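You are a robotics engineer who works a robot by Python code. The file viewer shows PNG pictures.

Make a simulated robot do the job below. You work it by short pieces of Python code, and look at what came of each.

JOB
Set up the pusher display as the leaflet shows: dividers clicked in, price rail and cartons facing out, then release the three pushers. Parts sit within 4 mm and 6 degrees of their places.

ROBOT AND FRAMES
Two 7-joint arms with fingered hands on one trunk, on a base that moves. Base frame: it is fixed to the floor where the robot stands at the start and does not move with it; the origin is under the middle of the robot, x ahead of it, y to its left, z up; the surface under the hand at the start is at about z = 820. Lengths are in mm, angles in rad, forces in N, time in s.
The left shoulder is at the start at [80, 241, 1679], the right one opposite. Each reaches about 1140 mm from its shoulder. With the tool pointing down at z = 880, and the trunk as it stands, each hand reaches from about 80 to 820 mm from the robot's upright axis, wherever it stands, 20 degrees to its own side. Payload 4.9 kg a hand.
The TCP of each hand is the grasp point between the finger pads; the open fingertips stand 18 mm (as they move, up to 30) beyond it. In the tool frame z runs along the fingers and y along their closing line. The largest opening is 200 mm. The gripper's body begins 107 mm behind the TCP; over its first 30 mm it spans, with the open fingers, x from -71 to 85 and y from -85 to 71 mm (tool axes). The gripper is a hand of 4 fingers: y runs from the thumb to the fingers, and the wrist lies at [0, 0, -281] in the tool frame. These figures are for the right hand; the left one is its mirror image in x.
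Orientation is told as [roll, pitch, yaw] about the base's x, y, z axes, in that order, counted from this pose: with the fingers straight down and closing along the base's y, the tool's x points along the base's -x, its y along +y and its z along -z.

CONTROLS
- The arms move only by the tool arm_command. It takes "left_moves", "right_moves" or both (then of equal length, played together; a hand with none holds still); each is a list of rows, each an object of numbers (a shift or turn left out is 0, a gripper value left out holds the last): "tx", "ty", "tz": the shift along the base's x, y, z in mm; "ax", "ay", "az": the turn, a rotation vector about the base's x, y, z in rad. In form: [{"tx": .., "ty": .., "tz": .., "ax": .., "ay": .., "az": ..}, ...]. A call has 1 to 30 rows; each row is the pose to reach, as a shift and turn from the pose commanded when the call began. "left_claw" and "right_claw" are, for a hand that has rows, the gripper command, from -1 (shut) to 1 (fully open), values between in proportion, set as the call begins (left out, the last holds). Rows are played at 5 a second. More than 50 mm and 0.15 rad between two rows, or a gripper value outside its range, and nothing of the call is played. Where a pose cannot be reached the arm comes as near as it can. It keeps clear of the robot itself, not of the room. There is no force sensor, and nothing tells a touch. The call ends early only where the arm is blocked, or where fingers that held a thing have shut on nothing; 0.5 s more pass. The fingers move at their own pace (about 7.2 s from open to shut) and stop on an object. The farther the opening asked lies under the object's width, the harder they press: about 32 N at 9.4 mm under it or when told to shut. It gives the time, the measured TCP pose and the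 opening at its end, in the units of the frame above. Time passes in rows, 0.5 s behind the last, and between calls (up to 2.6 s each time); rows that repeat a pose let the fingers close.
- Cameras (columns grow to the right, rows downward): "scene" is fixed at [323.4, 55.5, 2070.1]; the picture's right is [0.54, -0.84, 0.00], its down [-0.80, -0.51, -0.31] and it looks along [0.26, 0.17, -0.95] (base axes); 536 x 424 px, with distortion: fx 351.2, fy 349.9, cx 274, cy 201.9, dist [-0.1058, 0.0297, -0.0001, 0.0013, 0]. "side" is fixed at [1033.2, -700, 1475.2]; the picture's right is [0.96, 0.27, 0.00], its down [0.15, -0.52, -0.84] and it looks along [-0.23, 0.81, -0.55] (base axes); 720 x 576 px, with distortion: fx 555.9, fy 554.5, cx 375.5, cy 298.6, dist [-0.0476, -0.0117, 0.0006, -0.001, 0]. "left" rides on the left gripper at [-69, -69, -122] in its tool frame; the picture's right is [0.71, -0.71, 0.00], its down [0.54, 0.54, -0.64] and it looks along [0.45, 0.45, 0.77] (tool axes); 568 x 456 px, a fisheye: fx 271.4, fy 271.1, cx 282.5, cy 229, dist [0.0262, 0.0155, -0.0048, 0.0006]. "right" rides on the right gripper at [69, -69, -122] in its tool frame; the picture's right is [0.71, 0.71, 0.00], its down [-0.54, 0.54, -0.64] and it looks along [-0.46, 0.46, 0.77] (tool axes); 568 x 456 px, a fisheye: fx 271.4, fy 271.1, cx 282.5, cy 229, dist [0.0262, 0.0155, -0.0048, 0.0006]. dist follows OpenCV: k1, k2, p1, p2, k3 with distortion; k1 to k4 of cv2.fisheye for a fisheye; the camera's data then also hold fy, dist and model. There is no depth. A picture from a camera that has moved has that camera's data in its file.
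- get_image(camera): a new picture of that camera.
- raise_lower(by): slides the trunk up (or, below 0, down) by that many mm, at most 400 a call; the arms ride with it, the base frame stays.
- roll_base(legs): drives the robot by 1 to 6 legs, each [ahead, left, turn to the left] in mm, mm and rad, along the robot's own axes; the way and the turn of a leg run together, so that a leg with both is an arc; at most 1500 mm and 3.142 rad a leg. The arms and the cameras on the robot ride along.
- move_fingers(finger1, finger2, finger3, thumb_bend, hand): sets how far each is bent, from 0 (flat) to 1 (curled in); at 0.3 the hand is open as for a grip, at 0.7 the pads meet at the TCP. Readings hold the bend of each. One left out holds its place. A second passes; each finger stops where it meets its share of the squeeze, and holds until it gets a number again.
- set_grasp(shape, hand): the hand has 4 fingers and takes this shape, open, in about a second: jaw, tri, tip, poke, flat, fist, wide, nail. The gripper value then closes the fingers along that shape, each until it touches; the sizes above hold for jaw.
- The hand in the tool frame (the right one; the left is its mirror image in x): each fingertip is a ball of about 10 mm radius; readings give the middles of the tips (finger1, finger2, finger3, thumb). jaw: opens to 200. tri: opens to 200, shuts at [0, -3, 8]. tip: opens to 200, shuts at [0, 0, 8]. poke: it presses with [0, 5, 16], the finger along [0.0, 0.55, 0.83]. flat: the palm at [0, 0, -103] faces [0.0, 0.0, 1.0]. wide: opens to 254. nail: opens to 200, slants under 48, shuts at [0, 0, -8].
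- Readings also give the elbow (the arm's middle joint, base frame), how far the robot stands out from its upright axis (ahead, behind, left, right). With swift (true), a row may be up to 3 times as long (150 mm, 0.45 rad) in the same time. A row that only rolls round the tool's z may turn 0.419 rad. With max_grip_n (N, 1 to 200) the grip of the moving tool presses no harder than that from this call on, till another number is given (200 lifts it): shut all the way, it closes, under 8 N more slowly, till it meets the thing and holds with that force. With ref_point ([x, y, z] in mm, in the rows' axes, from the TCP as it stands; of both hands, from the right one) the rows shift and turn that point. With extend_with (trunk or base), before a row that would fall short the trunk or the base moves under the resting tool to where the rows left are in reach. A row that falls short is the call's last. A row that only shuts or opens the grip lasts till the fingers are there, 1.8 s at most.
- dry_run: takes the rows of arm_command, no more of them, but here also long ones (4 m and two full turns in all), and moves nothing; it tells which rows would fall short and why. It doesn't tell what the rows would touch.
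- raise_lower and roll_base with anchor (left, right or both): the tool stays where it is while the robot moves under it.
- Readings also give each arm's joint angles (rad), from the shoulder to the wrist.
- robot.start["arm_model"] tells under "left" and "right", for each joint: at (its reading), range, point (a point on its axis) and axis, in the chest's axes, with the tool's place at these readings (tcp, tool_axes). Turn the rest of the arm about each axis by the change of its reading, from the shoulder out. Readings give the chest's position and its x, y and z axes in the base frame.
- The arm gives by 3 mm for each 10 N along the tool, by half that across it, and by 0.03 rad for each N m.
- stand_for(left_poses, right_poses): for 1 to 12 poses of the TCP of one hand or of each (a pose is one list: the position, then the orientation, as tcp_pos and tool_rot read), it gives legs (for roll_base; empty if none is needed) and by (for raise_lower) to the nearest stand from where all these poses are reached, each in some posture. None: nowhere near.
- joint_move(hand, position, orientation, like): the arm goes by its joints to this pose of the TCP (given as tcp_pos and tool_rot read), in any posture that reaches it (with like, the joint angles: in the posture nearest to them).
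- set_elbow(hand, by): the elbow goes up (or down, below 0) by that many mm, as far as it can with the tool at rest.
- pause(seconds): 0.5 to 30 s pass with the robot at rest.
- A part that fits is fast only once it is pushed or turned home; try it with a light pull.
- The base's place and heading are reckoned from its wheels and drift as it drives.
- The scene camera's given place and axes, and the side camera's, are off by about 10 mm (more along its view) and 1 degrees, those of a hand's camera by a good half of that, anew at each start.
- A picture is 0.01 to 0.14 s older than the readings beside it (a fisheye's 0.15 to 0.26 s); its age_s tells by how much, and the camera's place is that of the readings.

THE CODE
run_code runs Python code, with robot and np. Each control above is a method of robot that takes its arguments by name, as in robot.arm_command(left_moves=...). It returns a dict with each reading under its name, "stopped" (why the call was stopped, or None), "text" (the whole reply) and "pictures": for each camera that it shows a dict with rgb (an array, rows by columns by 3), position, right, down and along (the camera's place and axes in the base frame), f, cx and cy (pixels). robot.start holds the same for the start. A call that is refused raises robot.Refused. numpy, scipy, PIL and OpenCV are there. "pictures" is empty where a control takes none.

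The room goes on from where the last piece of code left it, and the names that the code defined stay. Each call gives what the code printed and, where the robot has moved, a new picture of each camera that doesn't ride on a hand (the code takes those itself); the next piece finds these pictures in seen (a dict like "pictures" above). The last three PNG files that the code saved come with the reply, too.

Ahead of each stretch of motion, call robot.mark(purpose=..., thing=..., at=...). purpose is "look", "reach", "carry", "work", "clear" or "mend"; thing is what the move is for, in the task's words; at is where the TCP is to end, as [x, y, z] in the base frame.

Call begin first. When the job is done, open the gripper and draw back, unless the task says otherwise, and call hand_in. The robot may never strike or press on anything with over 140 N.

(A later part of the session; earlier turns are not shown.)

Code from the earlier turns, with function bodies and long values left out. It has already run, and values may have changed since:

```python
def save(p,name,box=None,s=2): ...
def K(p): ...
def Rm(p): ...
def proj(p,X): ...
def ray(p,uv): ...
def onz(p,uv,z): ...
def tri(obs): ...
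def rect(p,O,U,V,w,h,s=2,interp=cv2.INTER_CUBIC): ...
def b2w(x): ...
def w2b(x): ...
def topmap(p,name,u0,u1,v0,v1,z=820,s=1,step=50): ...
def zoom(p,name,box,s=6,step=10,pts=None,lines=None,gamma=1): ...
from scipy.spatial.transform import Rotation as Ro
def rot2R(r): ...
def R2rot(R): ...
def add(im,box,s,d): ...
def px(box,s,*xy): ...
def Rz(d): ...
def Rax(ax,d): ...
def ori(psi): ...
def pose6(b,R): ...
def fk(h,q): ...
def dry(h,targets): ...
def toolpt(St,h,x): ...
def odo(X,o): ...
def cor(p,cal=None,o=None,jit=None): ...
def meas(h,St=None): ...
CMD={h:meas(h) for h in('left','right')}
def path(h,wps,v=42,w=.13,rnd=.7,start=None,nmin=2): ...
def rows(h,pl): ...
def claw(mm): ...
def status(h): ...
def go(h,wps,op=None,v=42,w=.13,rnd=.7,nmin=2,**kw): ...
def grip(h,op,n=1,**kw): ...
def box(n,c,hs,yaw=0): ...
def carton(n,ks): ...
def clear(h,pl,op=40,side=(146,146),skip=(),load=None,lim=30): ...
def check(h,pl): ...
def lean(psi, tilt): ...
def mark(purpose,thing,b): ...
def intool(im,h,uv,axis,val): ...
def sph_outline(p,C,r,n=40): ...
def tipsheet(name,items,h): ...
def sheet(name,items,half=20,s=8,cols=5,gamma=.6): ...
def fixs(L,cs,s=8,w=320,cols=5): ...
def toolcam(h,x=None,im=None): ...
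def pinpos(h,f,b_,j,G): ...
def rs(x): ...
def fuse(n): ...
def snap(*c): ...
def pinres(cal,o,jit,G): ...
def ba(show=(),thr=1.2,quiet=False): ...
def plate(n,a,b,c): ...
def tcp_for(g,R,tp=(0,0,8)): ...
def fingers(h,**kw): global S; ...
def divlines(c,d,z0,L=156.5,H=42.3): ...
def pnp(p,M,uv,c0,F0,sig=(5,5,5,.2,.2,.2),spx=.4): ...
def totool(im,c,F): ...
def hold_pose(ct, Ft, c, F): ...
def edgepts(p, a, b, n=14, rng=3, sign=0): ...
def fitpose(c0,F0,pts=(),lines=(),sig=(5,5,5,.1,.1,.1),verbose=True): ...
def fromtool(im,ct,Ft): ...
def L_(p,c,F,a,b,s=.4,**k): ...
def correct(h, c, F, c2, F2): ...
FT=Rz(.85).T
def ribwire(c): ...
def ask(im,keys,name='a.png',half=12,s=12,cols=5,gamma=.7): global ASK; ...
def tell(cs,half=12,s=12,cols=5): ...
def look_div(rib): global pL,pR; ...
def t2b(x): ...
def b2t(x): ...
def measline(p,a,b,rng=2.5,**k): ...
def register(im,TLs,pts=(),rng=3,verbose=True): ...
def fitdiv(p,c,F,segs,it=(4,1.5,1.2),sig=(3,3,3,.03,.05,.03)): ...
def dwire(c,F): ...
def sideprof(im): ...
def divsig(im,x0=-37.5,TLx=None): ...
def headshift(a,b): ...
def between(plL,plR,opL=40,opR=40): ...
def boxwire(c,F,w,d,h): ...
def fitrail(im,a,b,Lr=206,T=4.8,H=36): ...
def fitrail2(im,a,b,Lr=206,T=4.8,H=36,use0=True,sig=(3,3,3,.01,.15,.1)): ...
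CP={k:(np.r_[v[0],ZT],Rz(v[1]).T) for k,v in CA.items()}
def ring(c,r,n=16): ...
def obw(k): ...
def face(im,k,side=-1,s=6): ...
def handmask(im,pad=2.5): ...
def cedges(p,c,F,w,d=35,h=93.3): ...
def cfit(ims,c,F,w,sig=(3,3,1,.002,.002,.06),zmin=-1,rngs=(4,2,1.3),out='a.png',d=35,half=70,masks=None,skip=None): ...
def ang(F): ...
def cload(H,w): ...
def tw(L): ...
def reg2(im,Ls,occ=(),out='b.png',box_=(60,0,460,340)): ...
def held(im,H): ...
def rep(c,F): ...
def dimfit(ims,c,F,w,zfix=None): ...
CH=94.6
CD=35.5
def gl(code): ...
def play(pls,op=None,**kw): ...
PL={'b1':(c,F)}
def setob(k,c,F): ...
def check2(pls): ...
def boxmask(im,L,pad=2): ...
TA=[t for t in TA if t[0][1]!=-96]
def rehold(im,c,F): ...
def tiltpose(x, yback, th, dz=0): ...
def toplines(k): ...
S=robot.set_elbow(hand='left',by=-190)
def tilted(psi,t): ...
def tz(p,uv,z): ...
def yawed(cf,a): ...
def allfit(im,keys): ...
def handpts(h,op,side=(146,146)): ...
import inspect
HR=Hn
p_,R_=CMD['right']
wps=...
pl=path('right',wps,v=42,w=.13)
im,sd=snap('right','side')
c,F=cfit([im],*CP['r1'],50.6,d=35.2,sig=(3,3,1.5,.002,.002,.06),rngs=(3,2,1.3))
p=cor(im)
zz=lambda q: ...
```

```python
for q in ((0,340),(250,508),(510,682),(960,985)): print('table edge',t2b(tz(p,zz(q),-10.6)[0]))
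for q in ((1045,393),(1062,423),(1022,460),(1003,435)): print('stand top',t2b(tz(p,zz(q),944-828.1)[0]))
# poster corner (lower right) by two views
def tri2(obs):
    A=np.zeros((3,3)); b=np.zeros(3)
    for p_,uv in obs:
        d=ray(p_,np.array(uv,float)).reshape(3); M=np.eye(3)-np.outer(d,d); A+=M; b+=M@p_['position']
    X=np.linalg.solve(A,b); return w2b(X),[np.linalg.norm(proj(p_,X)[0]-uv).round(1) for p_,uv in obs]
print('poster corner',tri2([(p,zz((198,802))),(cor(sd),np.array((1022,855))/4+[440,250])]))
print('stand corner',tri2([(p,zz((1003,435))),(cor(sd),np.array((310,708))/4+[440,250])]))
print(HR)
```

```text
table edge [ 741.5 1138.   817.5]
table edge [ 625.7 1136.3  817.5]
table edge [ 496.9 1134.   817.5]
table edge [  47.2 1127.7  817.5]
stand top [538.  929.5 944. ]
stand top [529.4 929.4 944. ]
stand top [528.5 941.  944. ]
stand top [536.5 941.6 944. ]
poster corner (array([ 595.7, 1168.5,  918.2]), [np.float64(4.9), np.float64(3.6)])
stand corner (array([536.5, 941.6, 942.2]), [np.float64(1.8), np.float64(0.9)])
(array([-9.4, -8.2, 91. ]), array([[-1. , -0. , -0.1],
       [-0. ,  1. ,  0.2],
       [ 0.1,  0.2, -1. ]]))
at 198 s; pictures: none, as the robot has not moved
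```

```python
cr1,Fr1=c,F
Rg=ori(ang(F)[0]-90)
tg=c+np.array([-4,-.4,CH-10+8])@F+np.array([.9,-.7,.9])
pl=path('right',[(tg+[0,-2,30],Rg),(tg,Rg)],v=14,w=.05)
clear('right',pl,(41,37.5),side=(146,-1),lim=45); check2({'right':pl})
mark('reach','red carton (rear)',tg); play({'right':pl})
im,=snap('right')
c,F=cfit([im],cr1,Fr1,50.6,d=35.2,sig=(3,3,1.5,.002,.002,.06),rngs=(4,2,1.3),half=100); print(c,ang(F))
Ht=totool(im,c,F); print('top in tool',Ht[0]+Ht[1][2]*CH, np.round(Ht[1],3).tolist())
```

```text
clear 6 {'wall': (8.5, 'lobe', 5), 'redstand': (10.6, 'f1b', 4), 'r1': (9.9, 'thtip', 5)}
6 every row is in reach
right fingertips at the last pose, as now bent (base frame): [[1055.0, -182.0, 922.0], [1179.0, -96.0, 901.0], [1168.0, -144.0, 967.0], [1205.0, -171.0, 902.0]]
right max step 12.0 0.004
right tcp [ 569.2 1057.7  909.9] err [-0.1  0.1 -0.4] roterr [-0.07, -0.28, -0.08] w 136.8 elbow [ 562.   681.6 1376.3] q [0.843, 1.143, -1.787, 0.831, 1.372, -1.131, -1.419] 
  tips [[144.3, -0.2, -12.7], [-0.1, 41.3, 8.7], [25.6, -0.3, -57.2], [0.0, -37.5, 7.7]] bend [0.0, 0.57, 1.0, 0.59] chest z 1568.9 t 200.5
snap ['right80']
fit shift [ 0.2 -3.5  0.9] rot [ 0.1 -0.  -0.2] sd [0.2 0.2 0.3 0.1 0.1 0.2] res [3.6 3.8 0.2 1.2 1.  0.5 1.6 0.5 0.9]
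[ 571.7 1062.3  817.7] [86.6  0.1 -0. ]
top in tool [-4.7 -2.5 -2.7] [[-1.0, -0.003, -0.001], [-0.003, 1.0, -0.005], [0.001, -0.005, -1.0]]
at 201 s; pictures: scene, side, a.png
```

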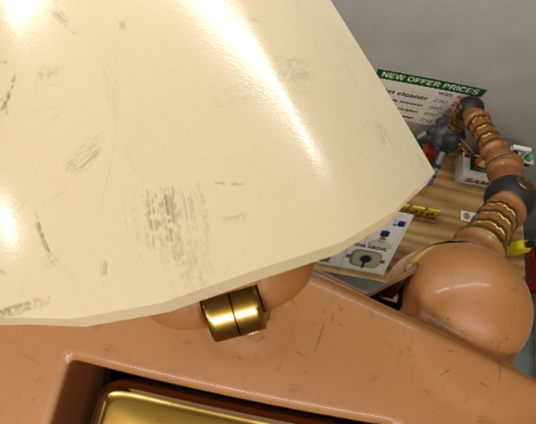

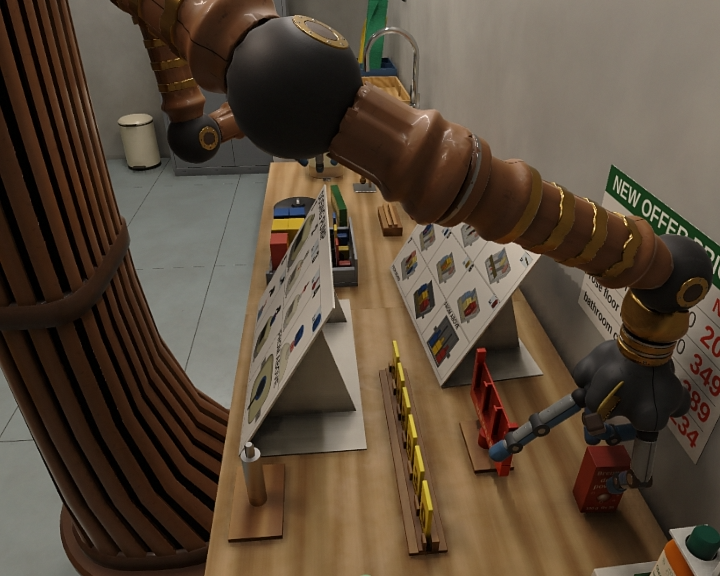

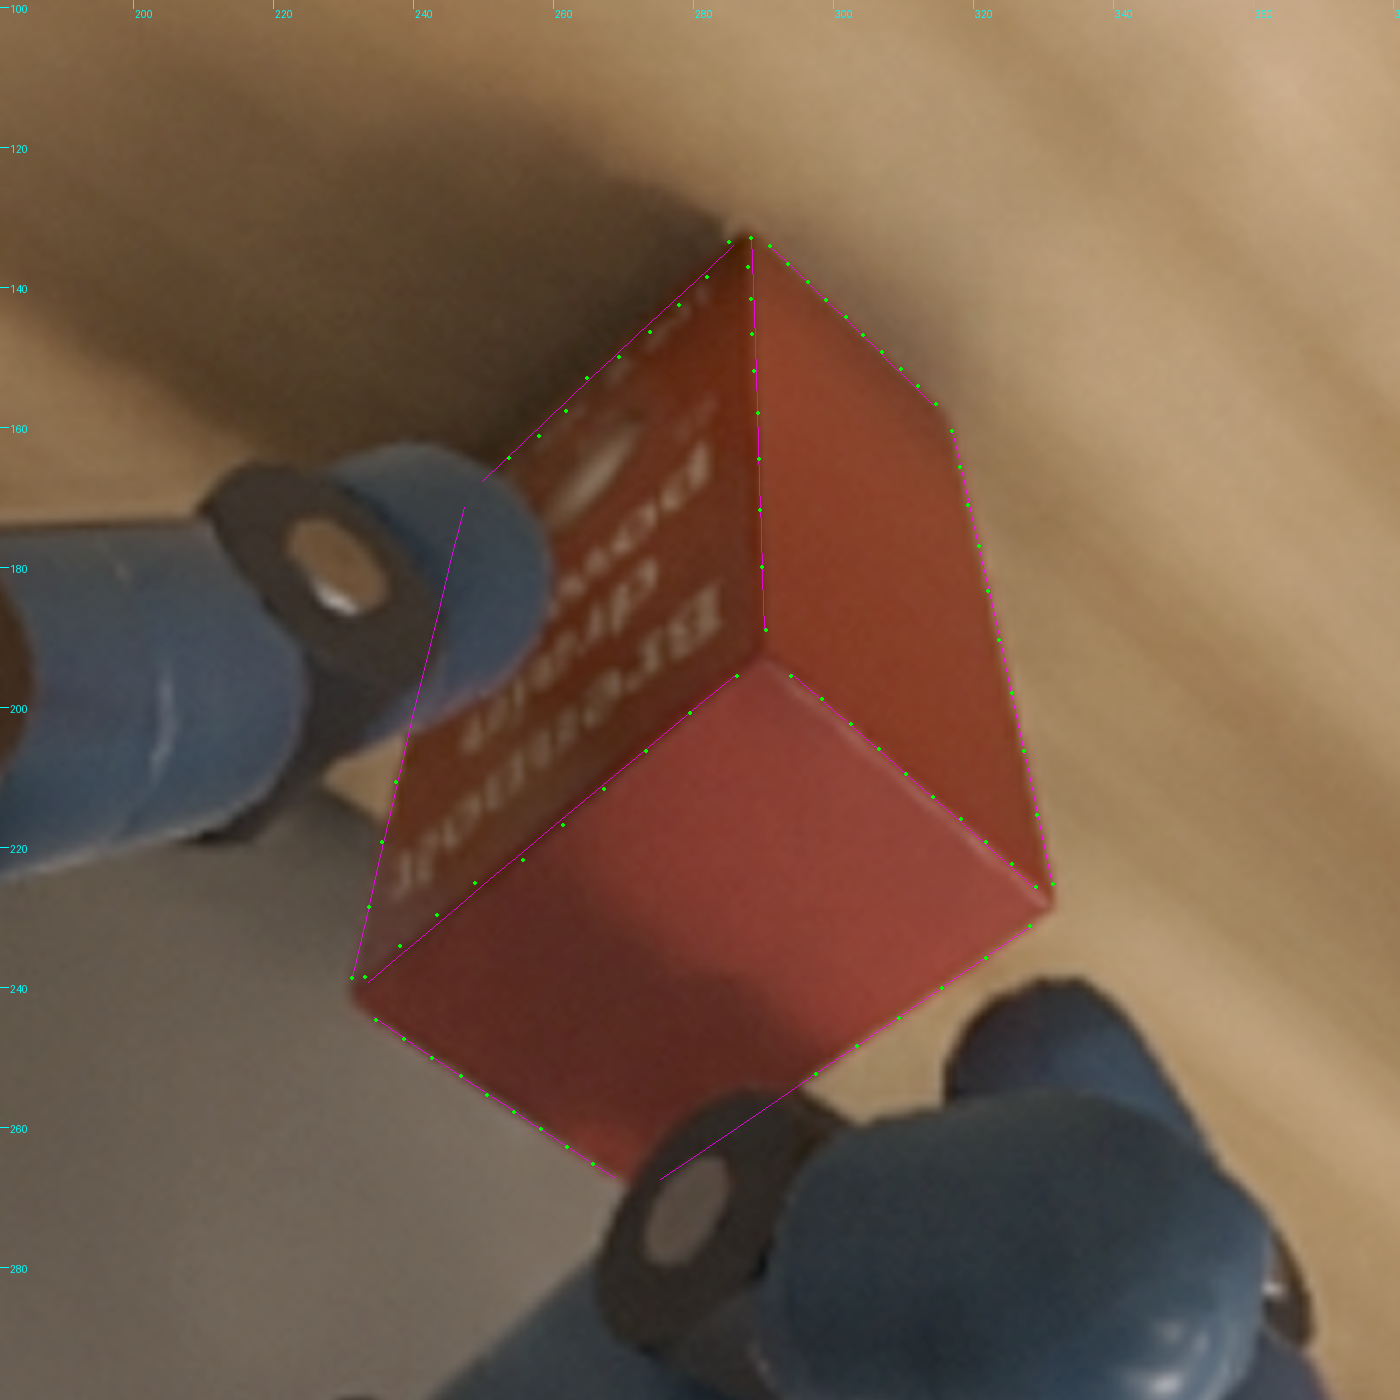

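```python
fingers('right',finger2=.657,thumb_bend=.634)
im,=snap('right')
c,F=cfit([im],c,F,50.6,d=35.2,sig=(3,3,1.5,.04,.02,.04),rngs=(4,2,1.3),half=100); print(c,ang(F))
HR=totool(im,c,F); print('top in tool',HR[0]+HR[1][2]*CH, np.round(HR[1],3).tolist())
```

```text
right tcp [ 569.1 1057.7  909.8] err [-0.2  0.2 -0.5] roterr [-0.07, -0.28, -0.08] w 134.3 elbow [ 562.   681.6 1376.3] q [0.843, 1.143, -1.787, 0.831, 1.372, -1.131, -1.419] 
  tips [[144.3, -0.2, -12.7], [0.1, 25.5, 9.4], [25.6, -0.3, -57.2], [-0.5, -28.0, 8.3]] bend [0.0, 0.63, 1.0, 0.63] chest z 1568.9 t 201.8
snap ['right81']
fit shift [0.5 1.8 0.1] rot [-0.4 -0.1 -0. ] sd [0.2 0.2 0.3 0.1 0.1 0.2] res [3.8 3.8 1.4 1.1 0.5 1.3 0.9 1.3]
[ 570.  1062.9  817.8] [86.6 -0.4 -0.1]
top in tool [-5.1 -0.1 -2.9] [[-1.0, -0.003, -0.002], [-0.003, 1.0, 0.003], [0.002, 0.003, -1.0]]
at 202 s; pictures: scene, side, a.png
```

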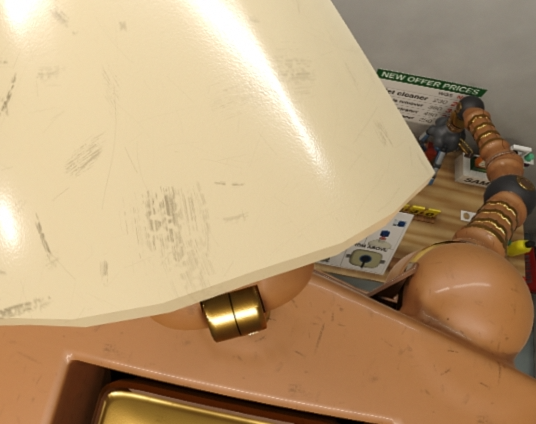

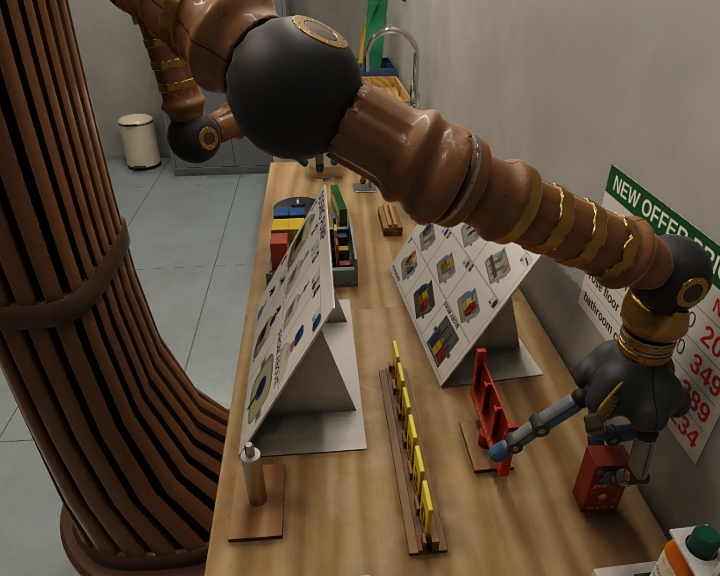

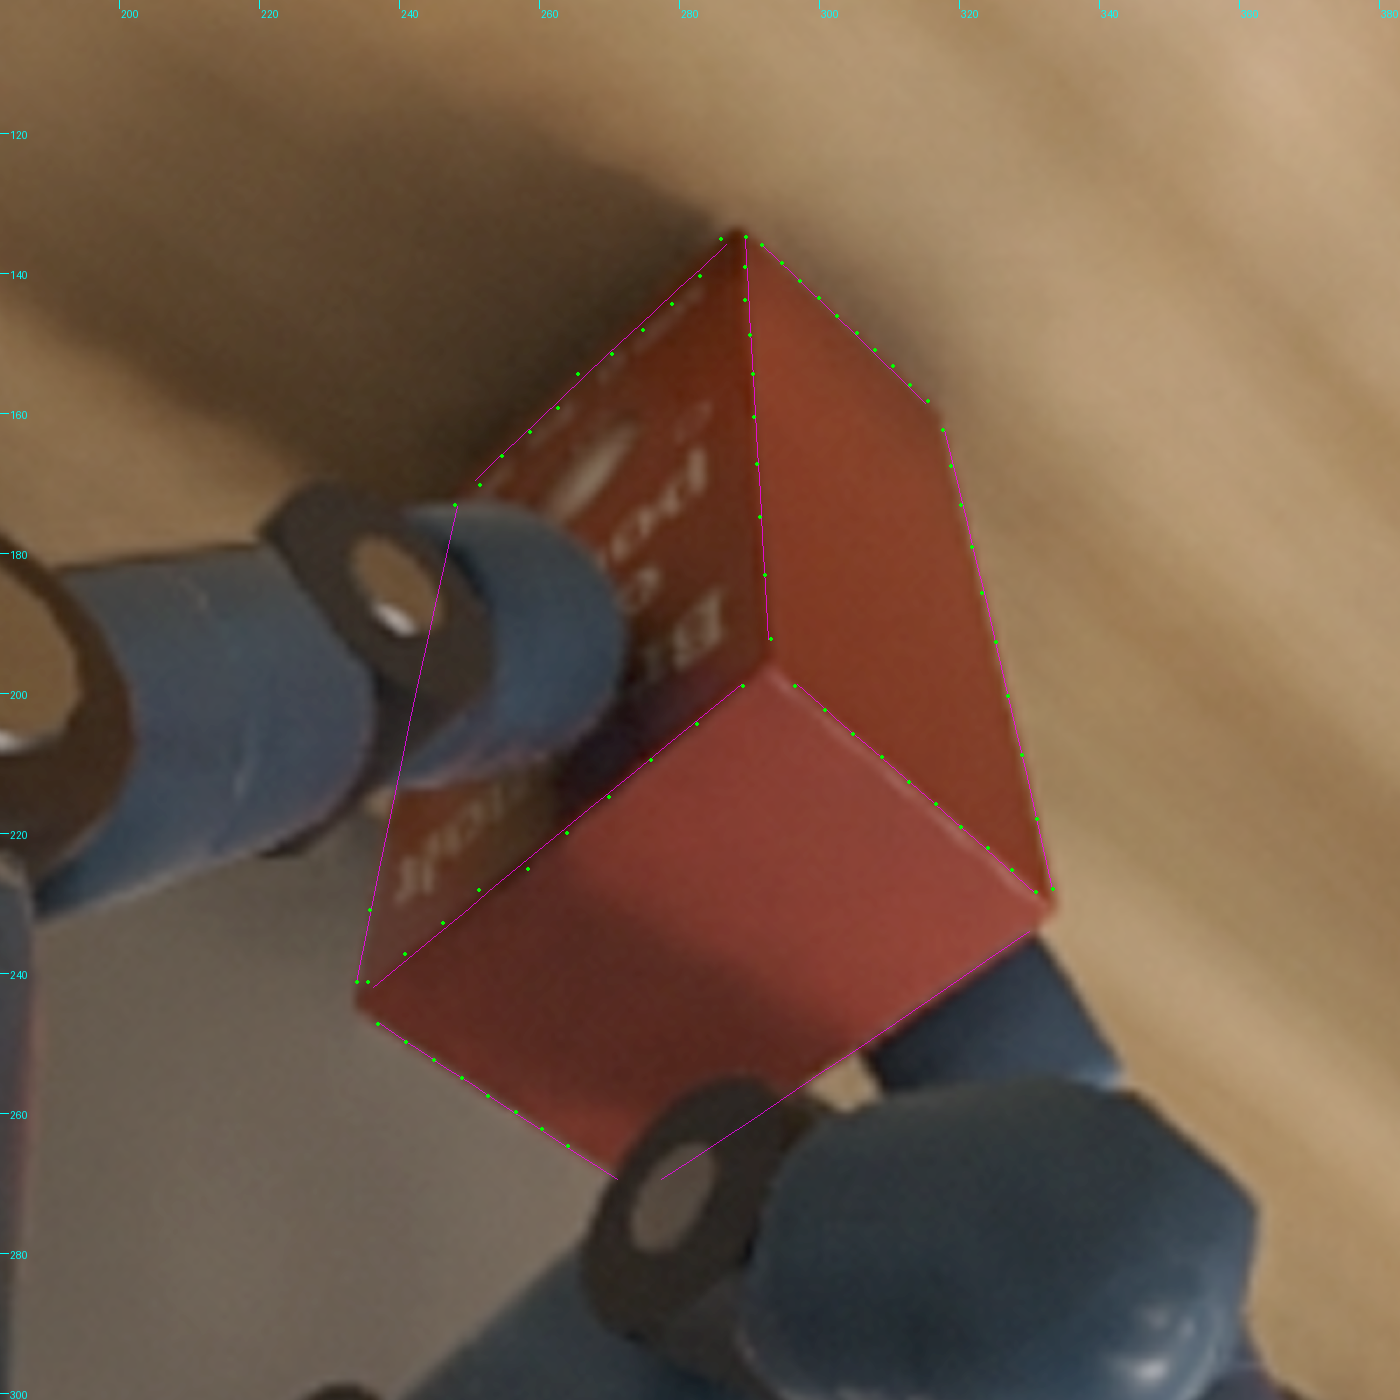

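```python
p_,R_=CMD['right']
hv=hold_pose(*HR,*tiltpose(71.2,3,12,52)); hv0=hold_pose(*HR,*tiltpose(71.2,8,5,118))
print(hv[0],hv0[0])
wps=[(p_+[1,-3,25],R_),((582,1035,975),R_),((595,935,1030),ori(-5)),((545,872,1040),ori(-10)),((440,872,1038),ori(-20)),((60,855,1038),ori(-75)),((-72,815,1050),ori(-88)),((-73,680,1050),hv0[1]),hv0,hv]
pl0=[(p_+[0,0,1],R_),(p_+[0,0,5],R_)]
pl=pl0+path('right',wps,v=36,w=.11,start=pl0[-1])
clear('right',pl,(26,26),side=(146,-1),skip=('r1',),load=cload(HR,51),lim=45); check2({'right':pl})
fin=hold_pose(*HR,*tiltpose(71.2,-10,14.5,0)); clear('right',[fin],(26,26),side=(146,-1),skip=('r1',),lim=45)
```

```text
[-71.4 667.9 974. ] [ -71.3  661.5 1039.5]
clear 35 {'wall': (8.5, 'lobe', 0), 'bench': (2.5, 'load', 0), 'redstand': (10.6, 'f1b', 0), 'sample': (39.0, 'tha', 5), 'leafD': (20.3, 'f1tip', 11), 'y2': (17.1, 'load', 33), 'r2': (13.8, 'load', 34), 'y1': (22.5, 'load', 34), 'wallR': (20.2, 'load', 34), 'div2': (8.7, 'load', 34)}
35 every row is in reach
right fingertips at the last pose, as now bent (base frame): [[539.0, 449.0, 986.0], [615.0, 324.0, 959.0], [594.0, 343.0, 1029.0], [566.0, 303.0, 971.0]]
right max step 35.1 0.089
clear 1 {'leafD': (29.3, 'lobe', 0), 'py': (42.5, 'f2b', 0), 'pr': (11.9, 'f2b', 0), 'b1': (36.4, 'f1tip', 0), 'b2': (4.5, 'f1tip', 0), 'y1': (29.5, 'thtip', 0), 'div2': (32.2, 'f2tip', 0), 'y2': (27.9, 'thtip', 0), 'r2': (2.3, 'thtip', 0)}
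at 202 s; pictures: scene, side
```

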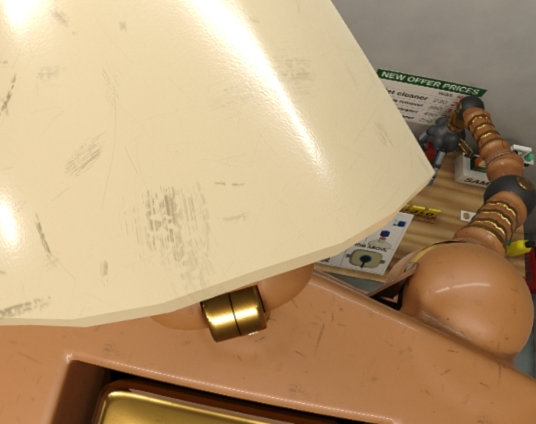

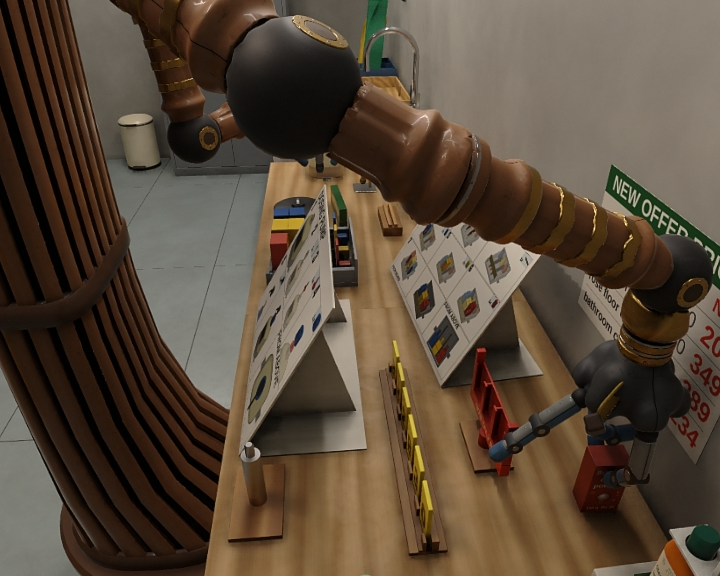

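```python
hv=hold_pose(*HR,*tiltpose(71.2,6,12,60))
wps[-1]=hv; wps[2]=((595,940,1030),ori(-5)); wps[3]=((545,878,1040),ori(-12)); wps[4]=((440,876,1038),ori(-22))
pl=pl0+path('right',wps,v=37,w=.11,start=pl0[-1]); print(len(pl))
mark('carry','red carton (rear)',hv[0])
play({'right':pl[:4]})
im,=snap('right'); c,F=held(im,HR)
c,F=cfit([im],c,F,50.6,d=35.2,sig=(3,3,3,.04,.04,.04),rngs=(4,2,1.3),half=100); Ht=totool(im,c,F); print('top in tool',Ht[0]+Ht[1][2]*CH, np.round(Ht[1],3).tolist())
wd=S['right_fingertips'][1][1]-S['right_fingertips'][3][1]
if np.linalg.norm(Ht[0]+Ht[1][2]*CH-HR[0]-HR[1][2]*CH)<3.5 and 50<wd<53.6:
    HR=Ht; play({'right':pl[4:]})
    im,=snap('right')
    segs=sum([toplines(k) for k in ('y1','y2','b1','b2','r2')],[])+[TA[8],TA[9]]
    zoom(cor(im),'b.png',(110,0,510,400),3,20,lines=tw(segs)+boxwire(*held(im,HR),50.6,35.2,CH),gamma=.7)
```

```text
34
right tcp [ 577.2 1041.   954.7] err [ 0.4 -0.7 -1.2] roterr [0.12, 0.05, 0.09] w 133.5 elbow [ 603.2  657.6 1401. ] q [0.949, 1.21, -1.815, 1.026, 1.37, -1.18, -1.34] 
  tips [[144.3, -0.2, -12.7], [0.1, 25.5, 9.4], [25.6, -0.3, -57.2], [-0.2, -25.2, 5.2]] bend [0.0, 0.63, 1.0, 0.64] chest z 1569.1 t 203.2
snap ['right82']
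fit shift [-2.2 -6.1  2. ] rot [-4.6  1.4 -0. ] sd [0.2 0.2 0.3 0.1 0.1 0.2] res [0.6 3.1 0.5 1.7 0.8 1.6 0.9 2. ]
top in tool [-5.2  1.5 -4.6] [[-1.0, -0.005, 0.022], [-0.003, 0.997, 0.083], [-0.022, 0.083, -0.996]]
right tcp [-73.6 669.8 982.2] err [-2.1 -1.1  0.2] roterr [0.03, -0.16, 0.45] w 133.5 elbow [ 340.2  698.9 1256.4] q [0.295, 0.813, -1.717, 1.829, 1.007, -1.644, 1.567] 
  tips [[144.3, -0.2, -12.7], [0.1, 25.5, 9.4], [25.6, -0.3, -57.2], [-0.5, -23.7, 4.9]] bend [0.0, 0.63, 1.0, 0.64] chest z 1569.5 t 209.8
snap ['right83']
at 210 s; pictures: scene, side, a.png, b.png
```

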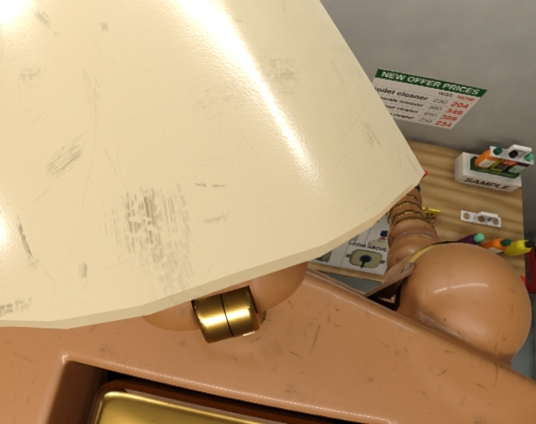

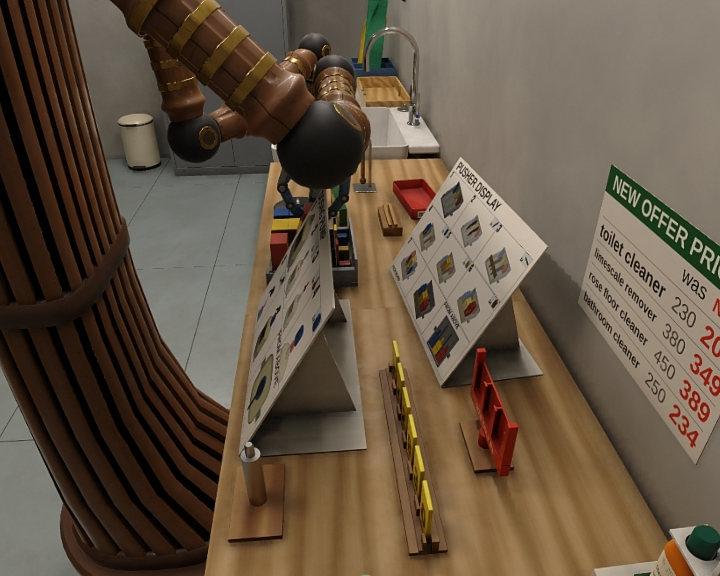

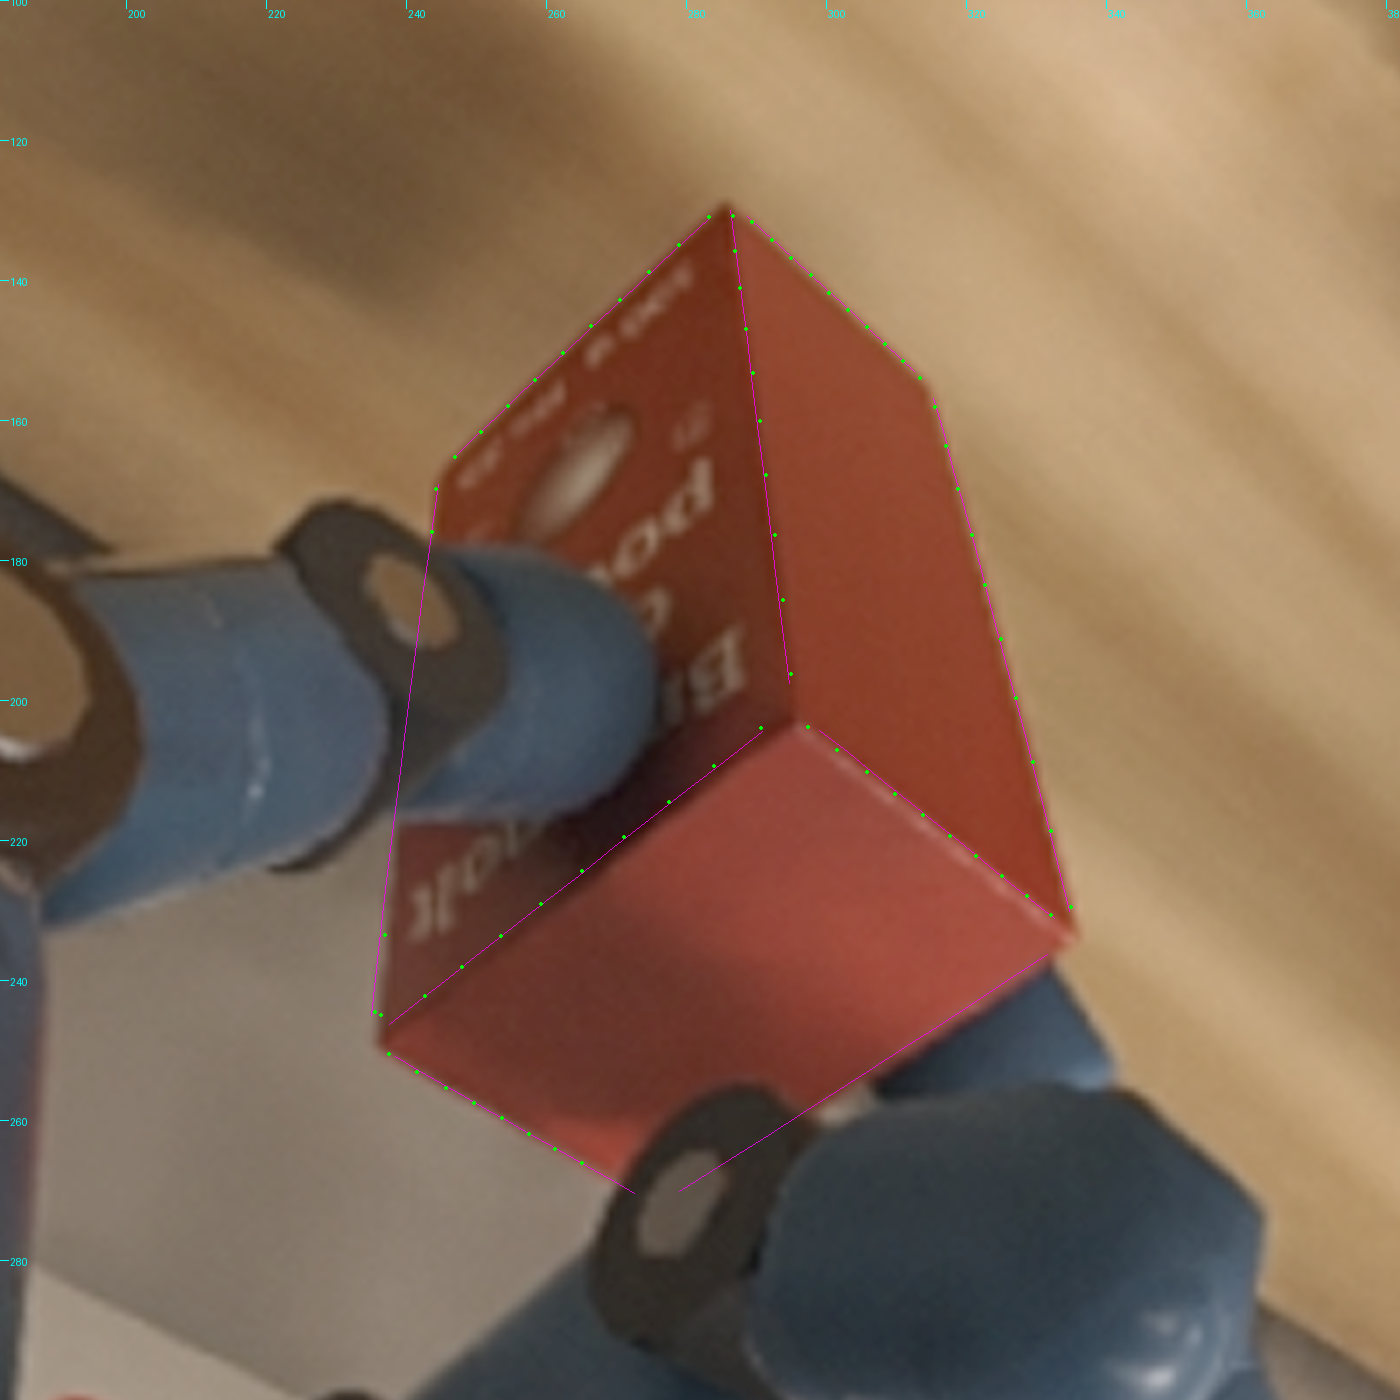

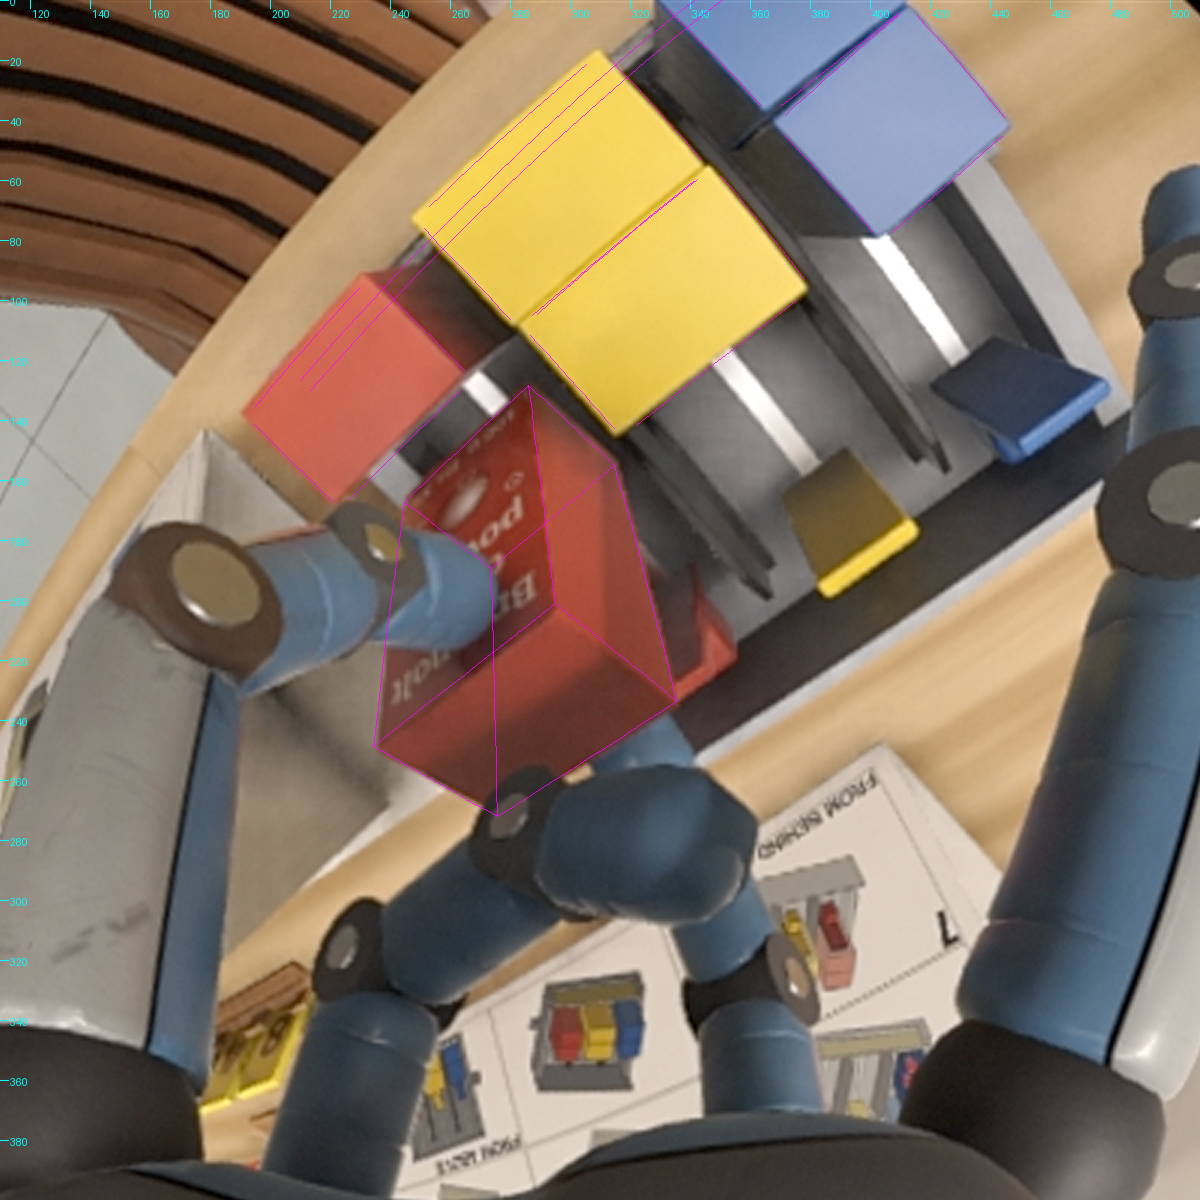

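```python
segs2=sum([toplines(k) for k in ('y1','y2','b2','r2')],[])+[((4,12,.2),(4,50,.2)),((-4,12,.2),(-4,50,.2)),((-64,5,.2),(-64,45,.2)),((-72,5,.2),(-72,45,.2)),((-92.6,20,32),(-92.6,60,32)),((-105.5,20,32),(-105.5,60,32)),((67.4,-38,.2),(67.4,-25,.2)),((75.4,-38,.2),(75.4,-25,.2))]
register(im,segs2,rng=4)
c,F=held(im,HR); rep(c,F)
c,F=cfit([im],c,F,50.6,sig=(2,2,1.5,.03,.03,.03),d=35.2,rngs=(2.5,1.8,1.3),half=85); rep(c,F)
HR=rehold(im,c,F); print('top in tool',HR[0]+HR[1][2]*CH, np.round(HR[1],3).tolist())
def leaned(cf,a,w=50.6):  # lean toward +x about the right bottom edge
    c_,F_=cf; Q=Ro.from_rotvec(np.radians(a)*FT[1]).as_matrix(); piv=c_+F_[0]*w/2+F_[1]*CD/2
    return piv+Q@(c_-piv),F_@Q.T
for a in (0,1.5,3):
    cf=leaned(tiltpose(71.2,-9.5,14.5,0),a); rep(*cf)
    fin=hold_pose(*HR,*cf); clear('right',[fin],(28,24),side=(146,-1),skip=('r1',),lim=25)
```

```text
reg right83 [-1.   1.7 -1.4] [-0.07, -0.04, -0.29] [1.6 0.8 4.6 1.3 4.3 1.2 1.2 1.9 3.8 2.2 2.8 2.2 3.7 2.2 4.5 1.3 0.5 1.9 2.2 2.9 0.4 1.6 3.5 3.2]
bottom [ 66.7 -15.5  65.8] top [ 68.2  11.6 156.4] yaw,tiltx,tilty [ 0.3  0.9 16.6]
fit shift [-1.6 -1.2  0. ] rot [-1.3  1.4  0.7] sd [0.2 0.2 0.3 0.1 0.1 0.2] res [1.6 2.5 0.6 1.5 0.4 2.2 2.4 1.6]
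bottom [ 65.1 -16.6  66.1] top [ 68.9  12.5 156.1] yaw,tiltx,tilty [ 0.6  2.3 17.9]
top in tool [-5.9  2.5 -4.4] [[-0.999, 0.006, 0.047], [0.01, 0.994, 0.106], [-0.046, 0.106, -0.993]]
bottom [ 71.2 -26.7   4.9] top [71.2 -3.  96.5] yaw,tiltx,tilty [ 0.  -0.  14.5]
clear 1 {'pr': (15.2, 'f2b', 0), 'b2': (-3.4, 'f1tip', 0), 'r2': (-0.3, 'thtip', 0)}
bottom [ 71.3 -26.7   5.6] top [73.7 -3.  97.2] yaw,tiltx,tilty [-0.   1.5 14.5]
clear 1 {'pr': (15.8, 'f2b', 0), 'b2': (-0.6, 'f1tip', 0), 'r2': (0.0, 'thtip', 0)}
bottom [ 71.5 -26.7   6.3] top [76.3 -3.  97.7] yaw,tiltx,tilty [ 0.   2.9 14.5]
clear 1 {'leafD': (24.7, 'lobe', 0), 'pr': (16.3, 'f2b', 0), 'b2': (3.2, 'f1tip', 0), 'r2': (0.4, 'thtip', 0)}
at 210 s; pictures: a.png
```

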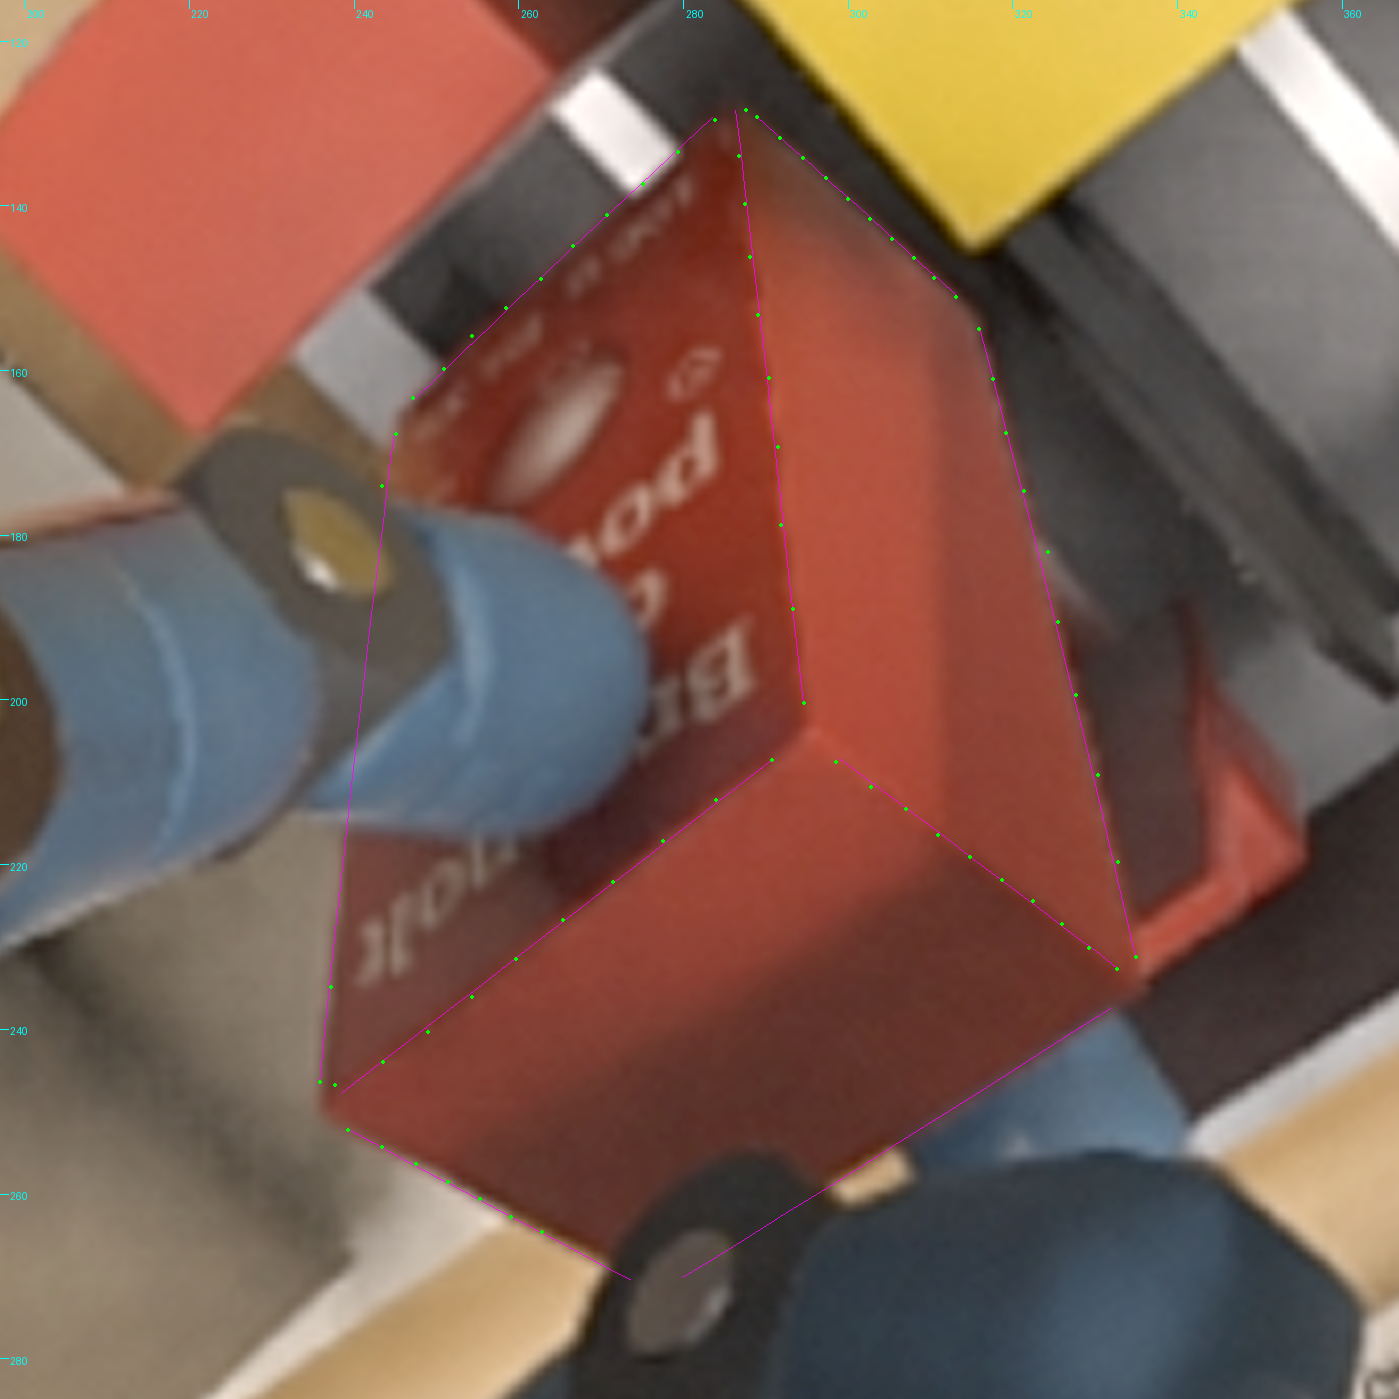

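```python
for yb,th,a,yw in ((-6,15,3,0),(-6,15,3,-1.5),(-6,15,4,-1),(-4,15,3,-1),(-7,16,4,-1)):
    cf=yawed(leaned(tiltpose(71.0,yb,th,0),a),yw); print(yb,th,a,yw,end=' '); rep(*cf)
    fin=hold_pose(*HR,*cf); clear('right',[fin],(28,24),side=(144.3,-1),skip=('r1',),lim=25)
    ex=[(fin[0]+FT[1]*y+[0,0,z],fin[1]) for y,z in ((0,0),(-.5,3),(-2,6.5),(-6,9.5),(-11,11),(-15,14),(-15,24),(-10,42))]
    clear('right',ex,(33,28),side=(144.3,-1),skip=('r1',),lim=25)
    print('   f1 tip',b2t(fin[0]+w2b(fin[1]@np.array([144.3,0,-12.7]))),'thumb',b2t(fin[0]+w2b(fin[1]@np.array([0,-23.7,4.9]))))
```

```text
-6 15 3 0 bottom [ 71.3 -23.1   6.4] top [76.1  1.3 97.7] yaw,tiltx,tilty [-0.   2.9 15. ]
clear 1 {'leafD': (24.7, 'lobe', 0), 'pr': (13.1, 'f2b', 0), 'b2': (4.6, 'f1tip', 0), 'r2': (4.4, 'thtip', 0)}
clear 8 {'leafD': (24.7, 'lobe', 0), 'pr': (9.7, 'f2b', 0), 'b2': (4.6, 'f1tip', 0), 'r2': (-3.1, 'thtip', 4)}
   f1 tip [-74.1  -0.1 106.9] thumb [ 70.2 -26.   92.5]
-6 15 3 -1.5 bottom [ 71.3 -23.1   6.4] top [76.7  1.2 97.7] yaw,tiltx,tilty [-1.5  3.3 14.9]
clear 1 {'leafD': (23.6, 'lobe', 0), 'pr': (13.1, 'f2b', 0), 'b2': (7.3, 'f1tip', 0), 'r2': (4.4, 'thtip', 0)}
clear 8 {'leafD': (23.6, 'lobe', 0), 'pr': (9.7, 'f2b', 0), 'b2': (7.3, 'f1tip', 0), 'r2': (-3.1, 'thtip', 4)}
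   f1 tip [-73.4   3.7 106.9] thumb [ 70.1 -25.9  92.5]
-6 15 4 -1 bottom [ 71.4 -23.1   6.8] top [78.2  1.2 98. ] yaw,tiltx,tilty [-1.   4.1 14.9]
clear 1 {'leafD': (20.2, 'lobe', 0), 'pr': (13.4, 'f2b', 0), 'b2': (8.4, 'f1tip', 0), 'r2': (4.6, 'thtip', 0)}
clear 8 {'leafD': (20.2, 'lobe', 0), 'pr': (10.1, 'f2b', 0), 'b2': (8.4, 'f1tip', 0), 'r2': (-2.7, 'thtip', 4)}
   f1 tip [-71.8   2.4 109.9] thumb [ 71.7 -26.   93. ]
-4 15 3 -1 bottom [ 71.3 -21.1   6.4] top [76.5  3.3 97.7] yaw,tiltx,tilty [-1.   3.2 14.9]
clear 1 {'leafD': (24.0, 'lobe', 0), 'pr': (11.7, 'f2b', 0), 'b2': (7.9, 'f1tip', 0), 'r2': (6.3, 'thtip', 0)}
clear 8 {'leafD': (24.0, 'lobe', 1), 'pr': (8.5, 'f2b', 0), 'b2': (7.9, 'f1tip', 0), 'r2': (-1.9, 'thtip', 4)}
   f1 tip [-73.7   4.4 106.9] thumb [ 70.1 -23.9  92.5]
-7 16 4 -1 bottom [ 71.4 -24.1   7.1] top [78.2  1.9 97.9] yaw,tiltx,tilty [-1.   4.1 15.9]
clear 1 {'leafD': (20.2, 'lobe', 0), 'pr': (12.3, 'f2b', 0), 'b2': (8.8, 'f1tip', 0), 'r2': (5.4, 'thtip', 0)}
clear 8 {'leafD': (20.2, 'lobe', 1), 'pr': (9.0, 'f2b', 0), 'b2': (8.8, 'f1tip', 0), 'r2': (-2.1, 'thtip', 4)}
   f1 tip [-71.8   3.1 109.8] thumb [ 71.8 -25.4  93.3]
at 210 s; pictures: none, as the robot has not moved
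```

```python
def rp(yb,th,a,yw,dz): return yawed(leaned(tiltpose(70.3,yb,th,dz),a),yw)
wps=[correct('right',c,F,*rp(*q)) for q in ((2,16,3,-.5,46),(-2,15,3.5,-1.3,20),(-6,15,3.5,-1.3,1.5))]
wps=[(p_+np.array([-1.0,-.5,0]),R_) for p_,R_ in wps]
pl=path('right',wps,v=12,w=.05)
clear('right',pl,(28,24),side=(144.3,-1),skip=('r1',),load=cload(HR,51),lim=25); check2({'right':pl})
mark('carry','red carton (rear)',wps[-1][0]); play({'right':pl})
im,=snap('right')
segs2=sum([toplines(k) for k in ('y1','y2','b2','r2')],[])+[((4,12,.2),(4,50,.2)),((-4,12,.2),(-4,50,.2)),((-64,5,.2),(-64,45,.2)),((-72,5,.2),(-72,45,.2)),((-92.6,20,32),(-92.6,60,32)),((-105.5,20,32),(-105.5,60,32))]
register(im,segs2,rng=4)
c,F=held(im,HR); rep(c,F)
c,F=cfit([im],c,F,50.6,sig=(2,2,1.5,.02,.02,.02),d=35.2,zmin=45,rngs=(2.5,1.8,1.3),half=85); rep(c,F)
zoom(cor(im),'b.png',(130,0,550,400),3,20,lines=tw(segs2),gamma=.7)
```

```text
clear 7 {'y1': (18.0, 'load', 6), 'div2': (6.6, 'load', 4), 'y2': (14.7, 'load', 0), 'r2': (2.7, 'load', 6), 'wallR': (-0.2, 'load', 4), 'leafD': (20.0, 'lobe', 6), 'pr': (16.9, 'f2b', 6), 'b2': (10.5, 'f1tip', 6), 'bench': (14.5, 'load', 6)}
7 every row is in reach
right fingertips at the last pose, as now bent (base frame): [[538.0, 441.0, 940.0], [610.0, 314.0, 911.0], [587.0, 332.0, 981.0], [565.0, 296.0, 923.0]]
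right max step 10.7 0.021
right tcp [-65.4 658.1 924.8] err [-0.7 -1.3 -0.3] roterr [0.11, -0.32, 0.16] w 133.4 elbow [ 356.4  674.3 1238.1] q [0.354, 0.757, -1.831, 1.801, 0.878, -1.545, 1.587] 
  tips [[144.3, -0.2, -12.7], [0.1, 25.5, 9.4], [25.6, -0.3, -57.2], [-0.5, -23.7, 4.9]] bend [0.0, 0.63, 1.0, 0.63] chest z 1569.0 t 212.5
snap ['right84']
reg right84 [-1.7  1.7 -1.3] [-0.34, -0.04, -0.63] [2.1 1.5 4.7 3.1 5.4 0.4 1.8 1.4 4.4 5.8 2.3 3.8 2.6 2.8 4.2 1.3 1.1 2.3 2.7 3.3 2.4 3.8]
bottom [ 71.1 -23.8   7.4] top [76.5  0.6 98.6] yaw,tiltx,tilty [-1.2  3.3 14.9]
fit shift [0.2 0.5 0.1] rot [ 0.4 -0.4  0.2] sd [0.6 0.8 0.3 0.4 0.3 0.2] res [3.2 4.3 0.6 1.7 1.8 1.2]
bottom [ 71.3 -23.3   7.3] top [76.1  0.4 98.7] yaw,tiltx,tilty [-0.9  2.9 14.5]
at 212 s; pictures: scene, side, a.png, b.png
```

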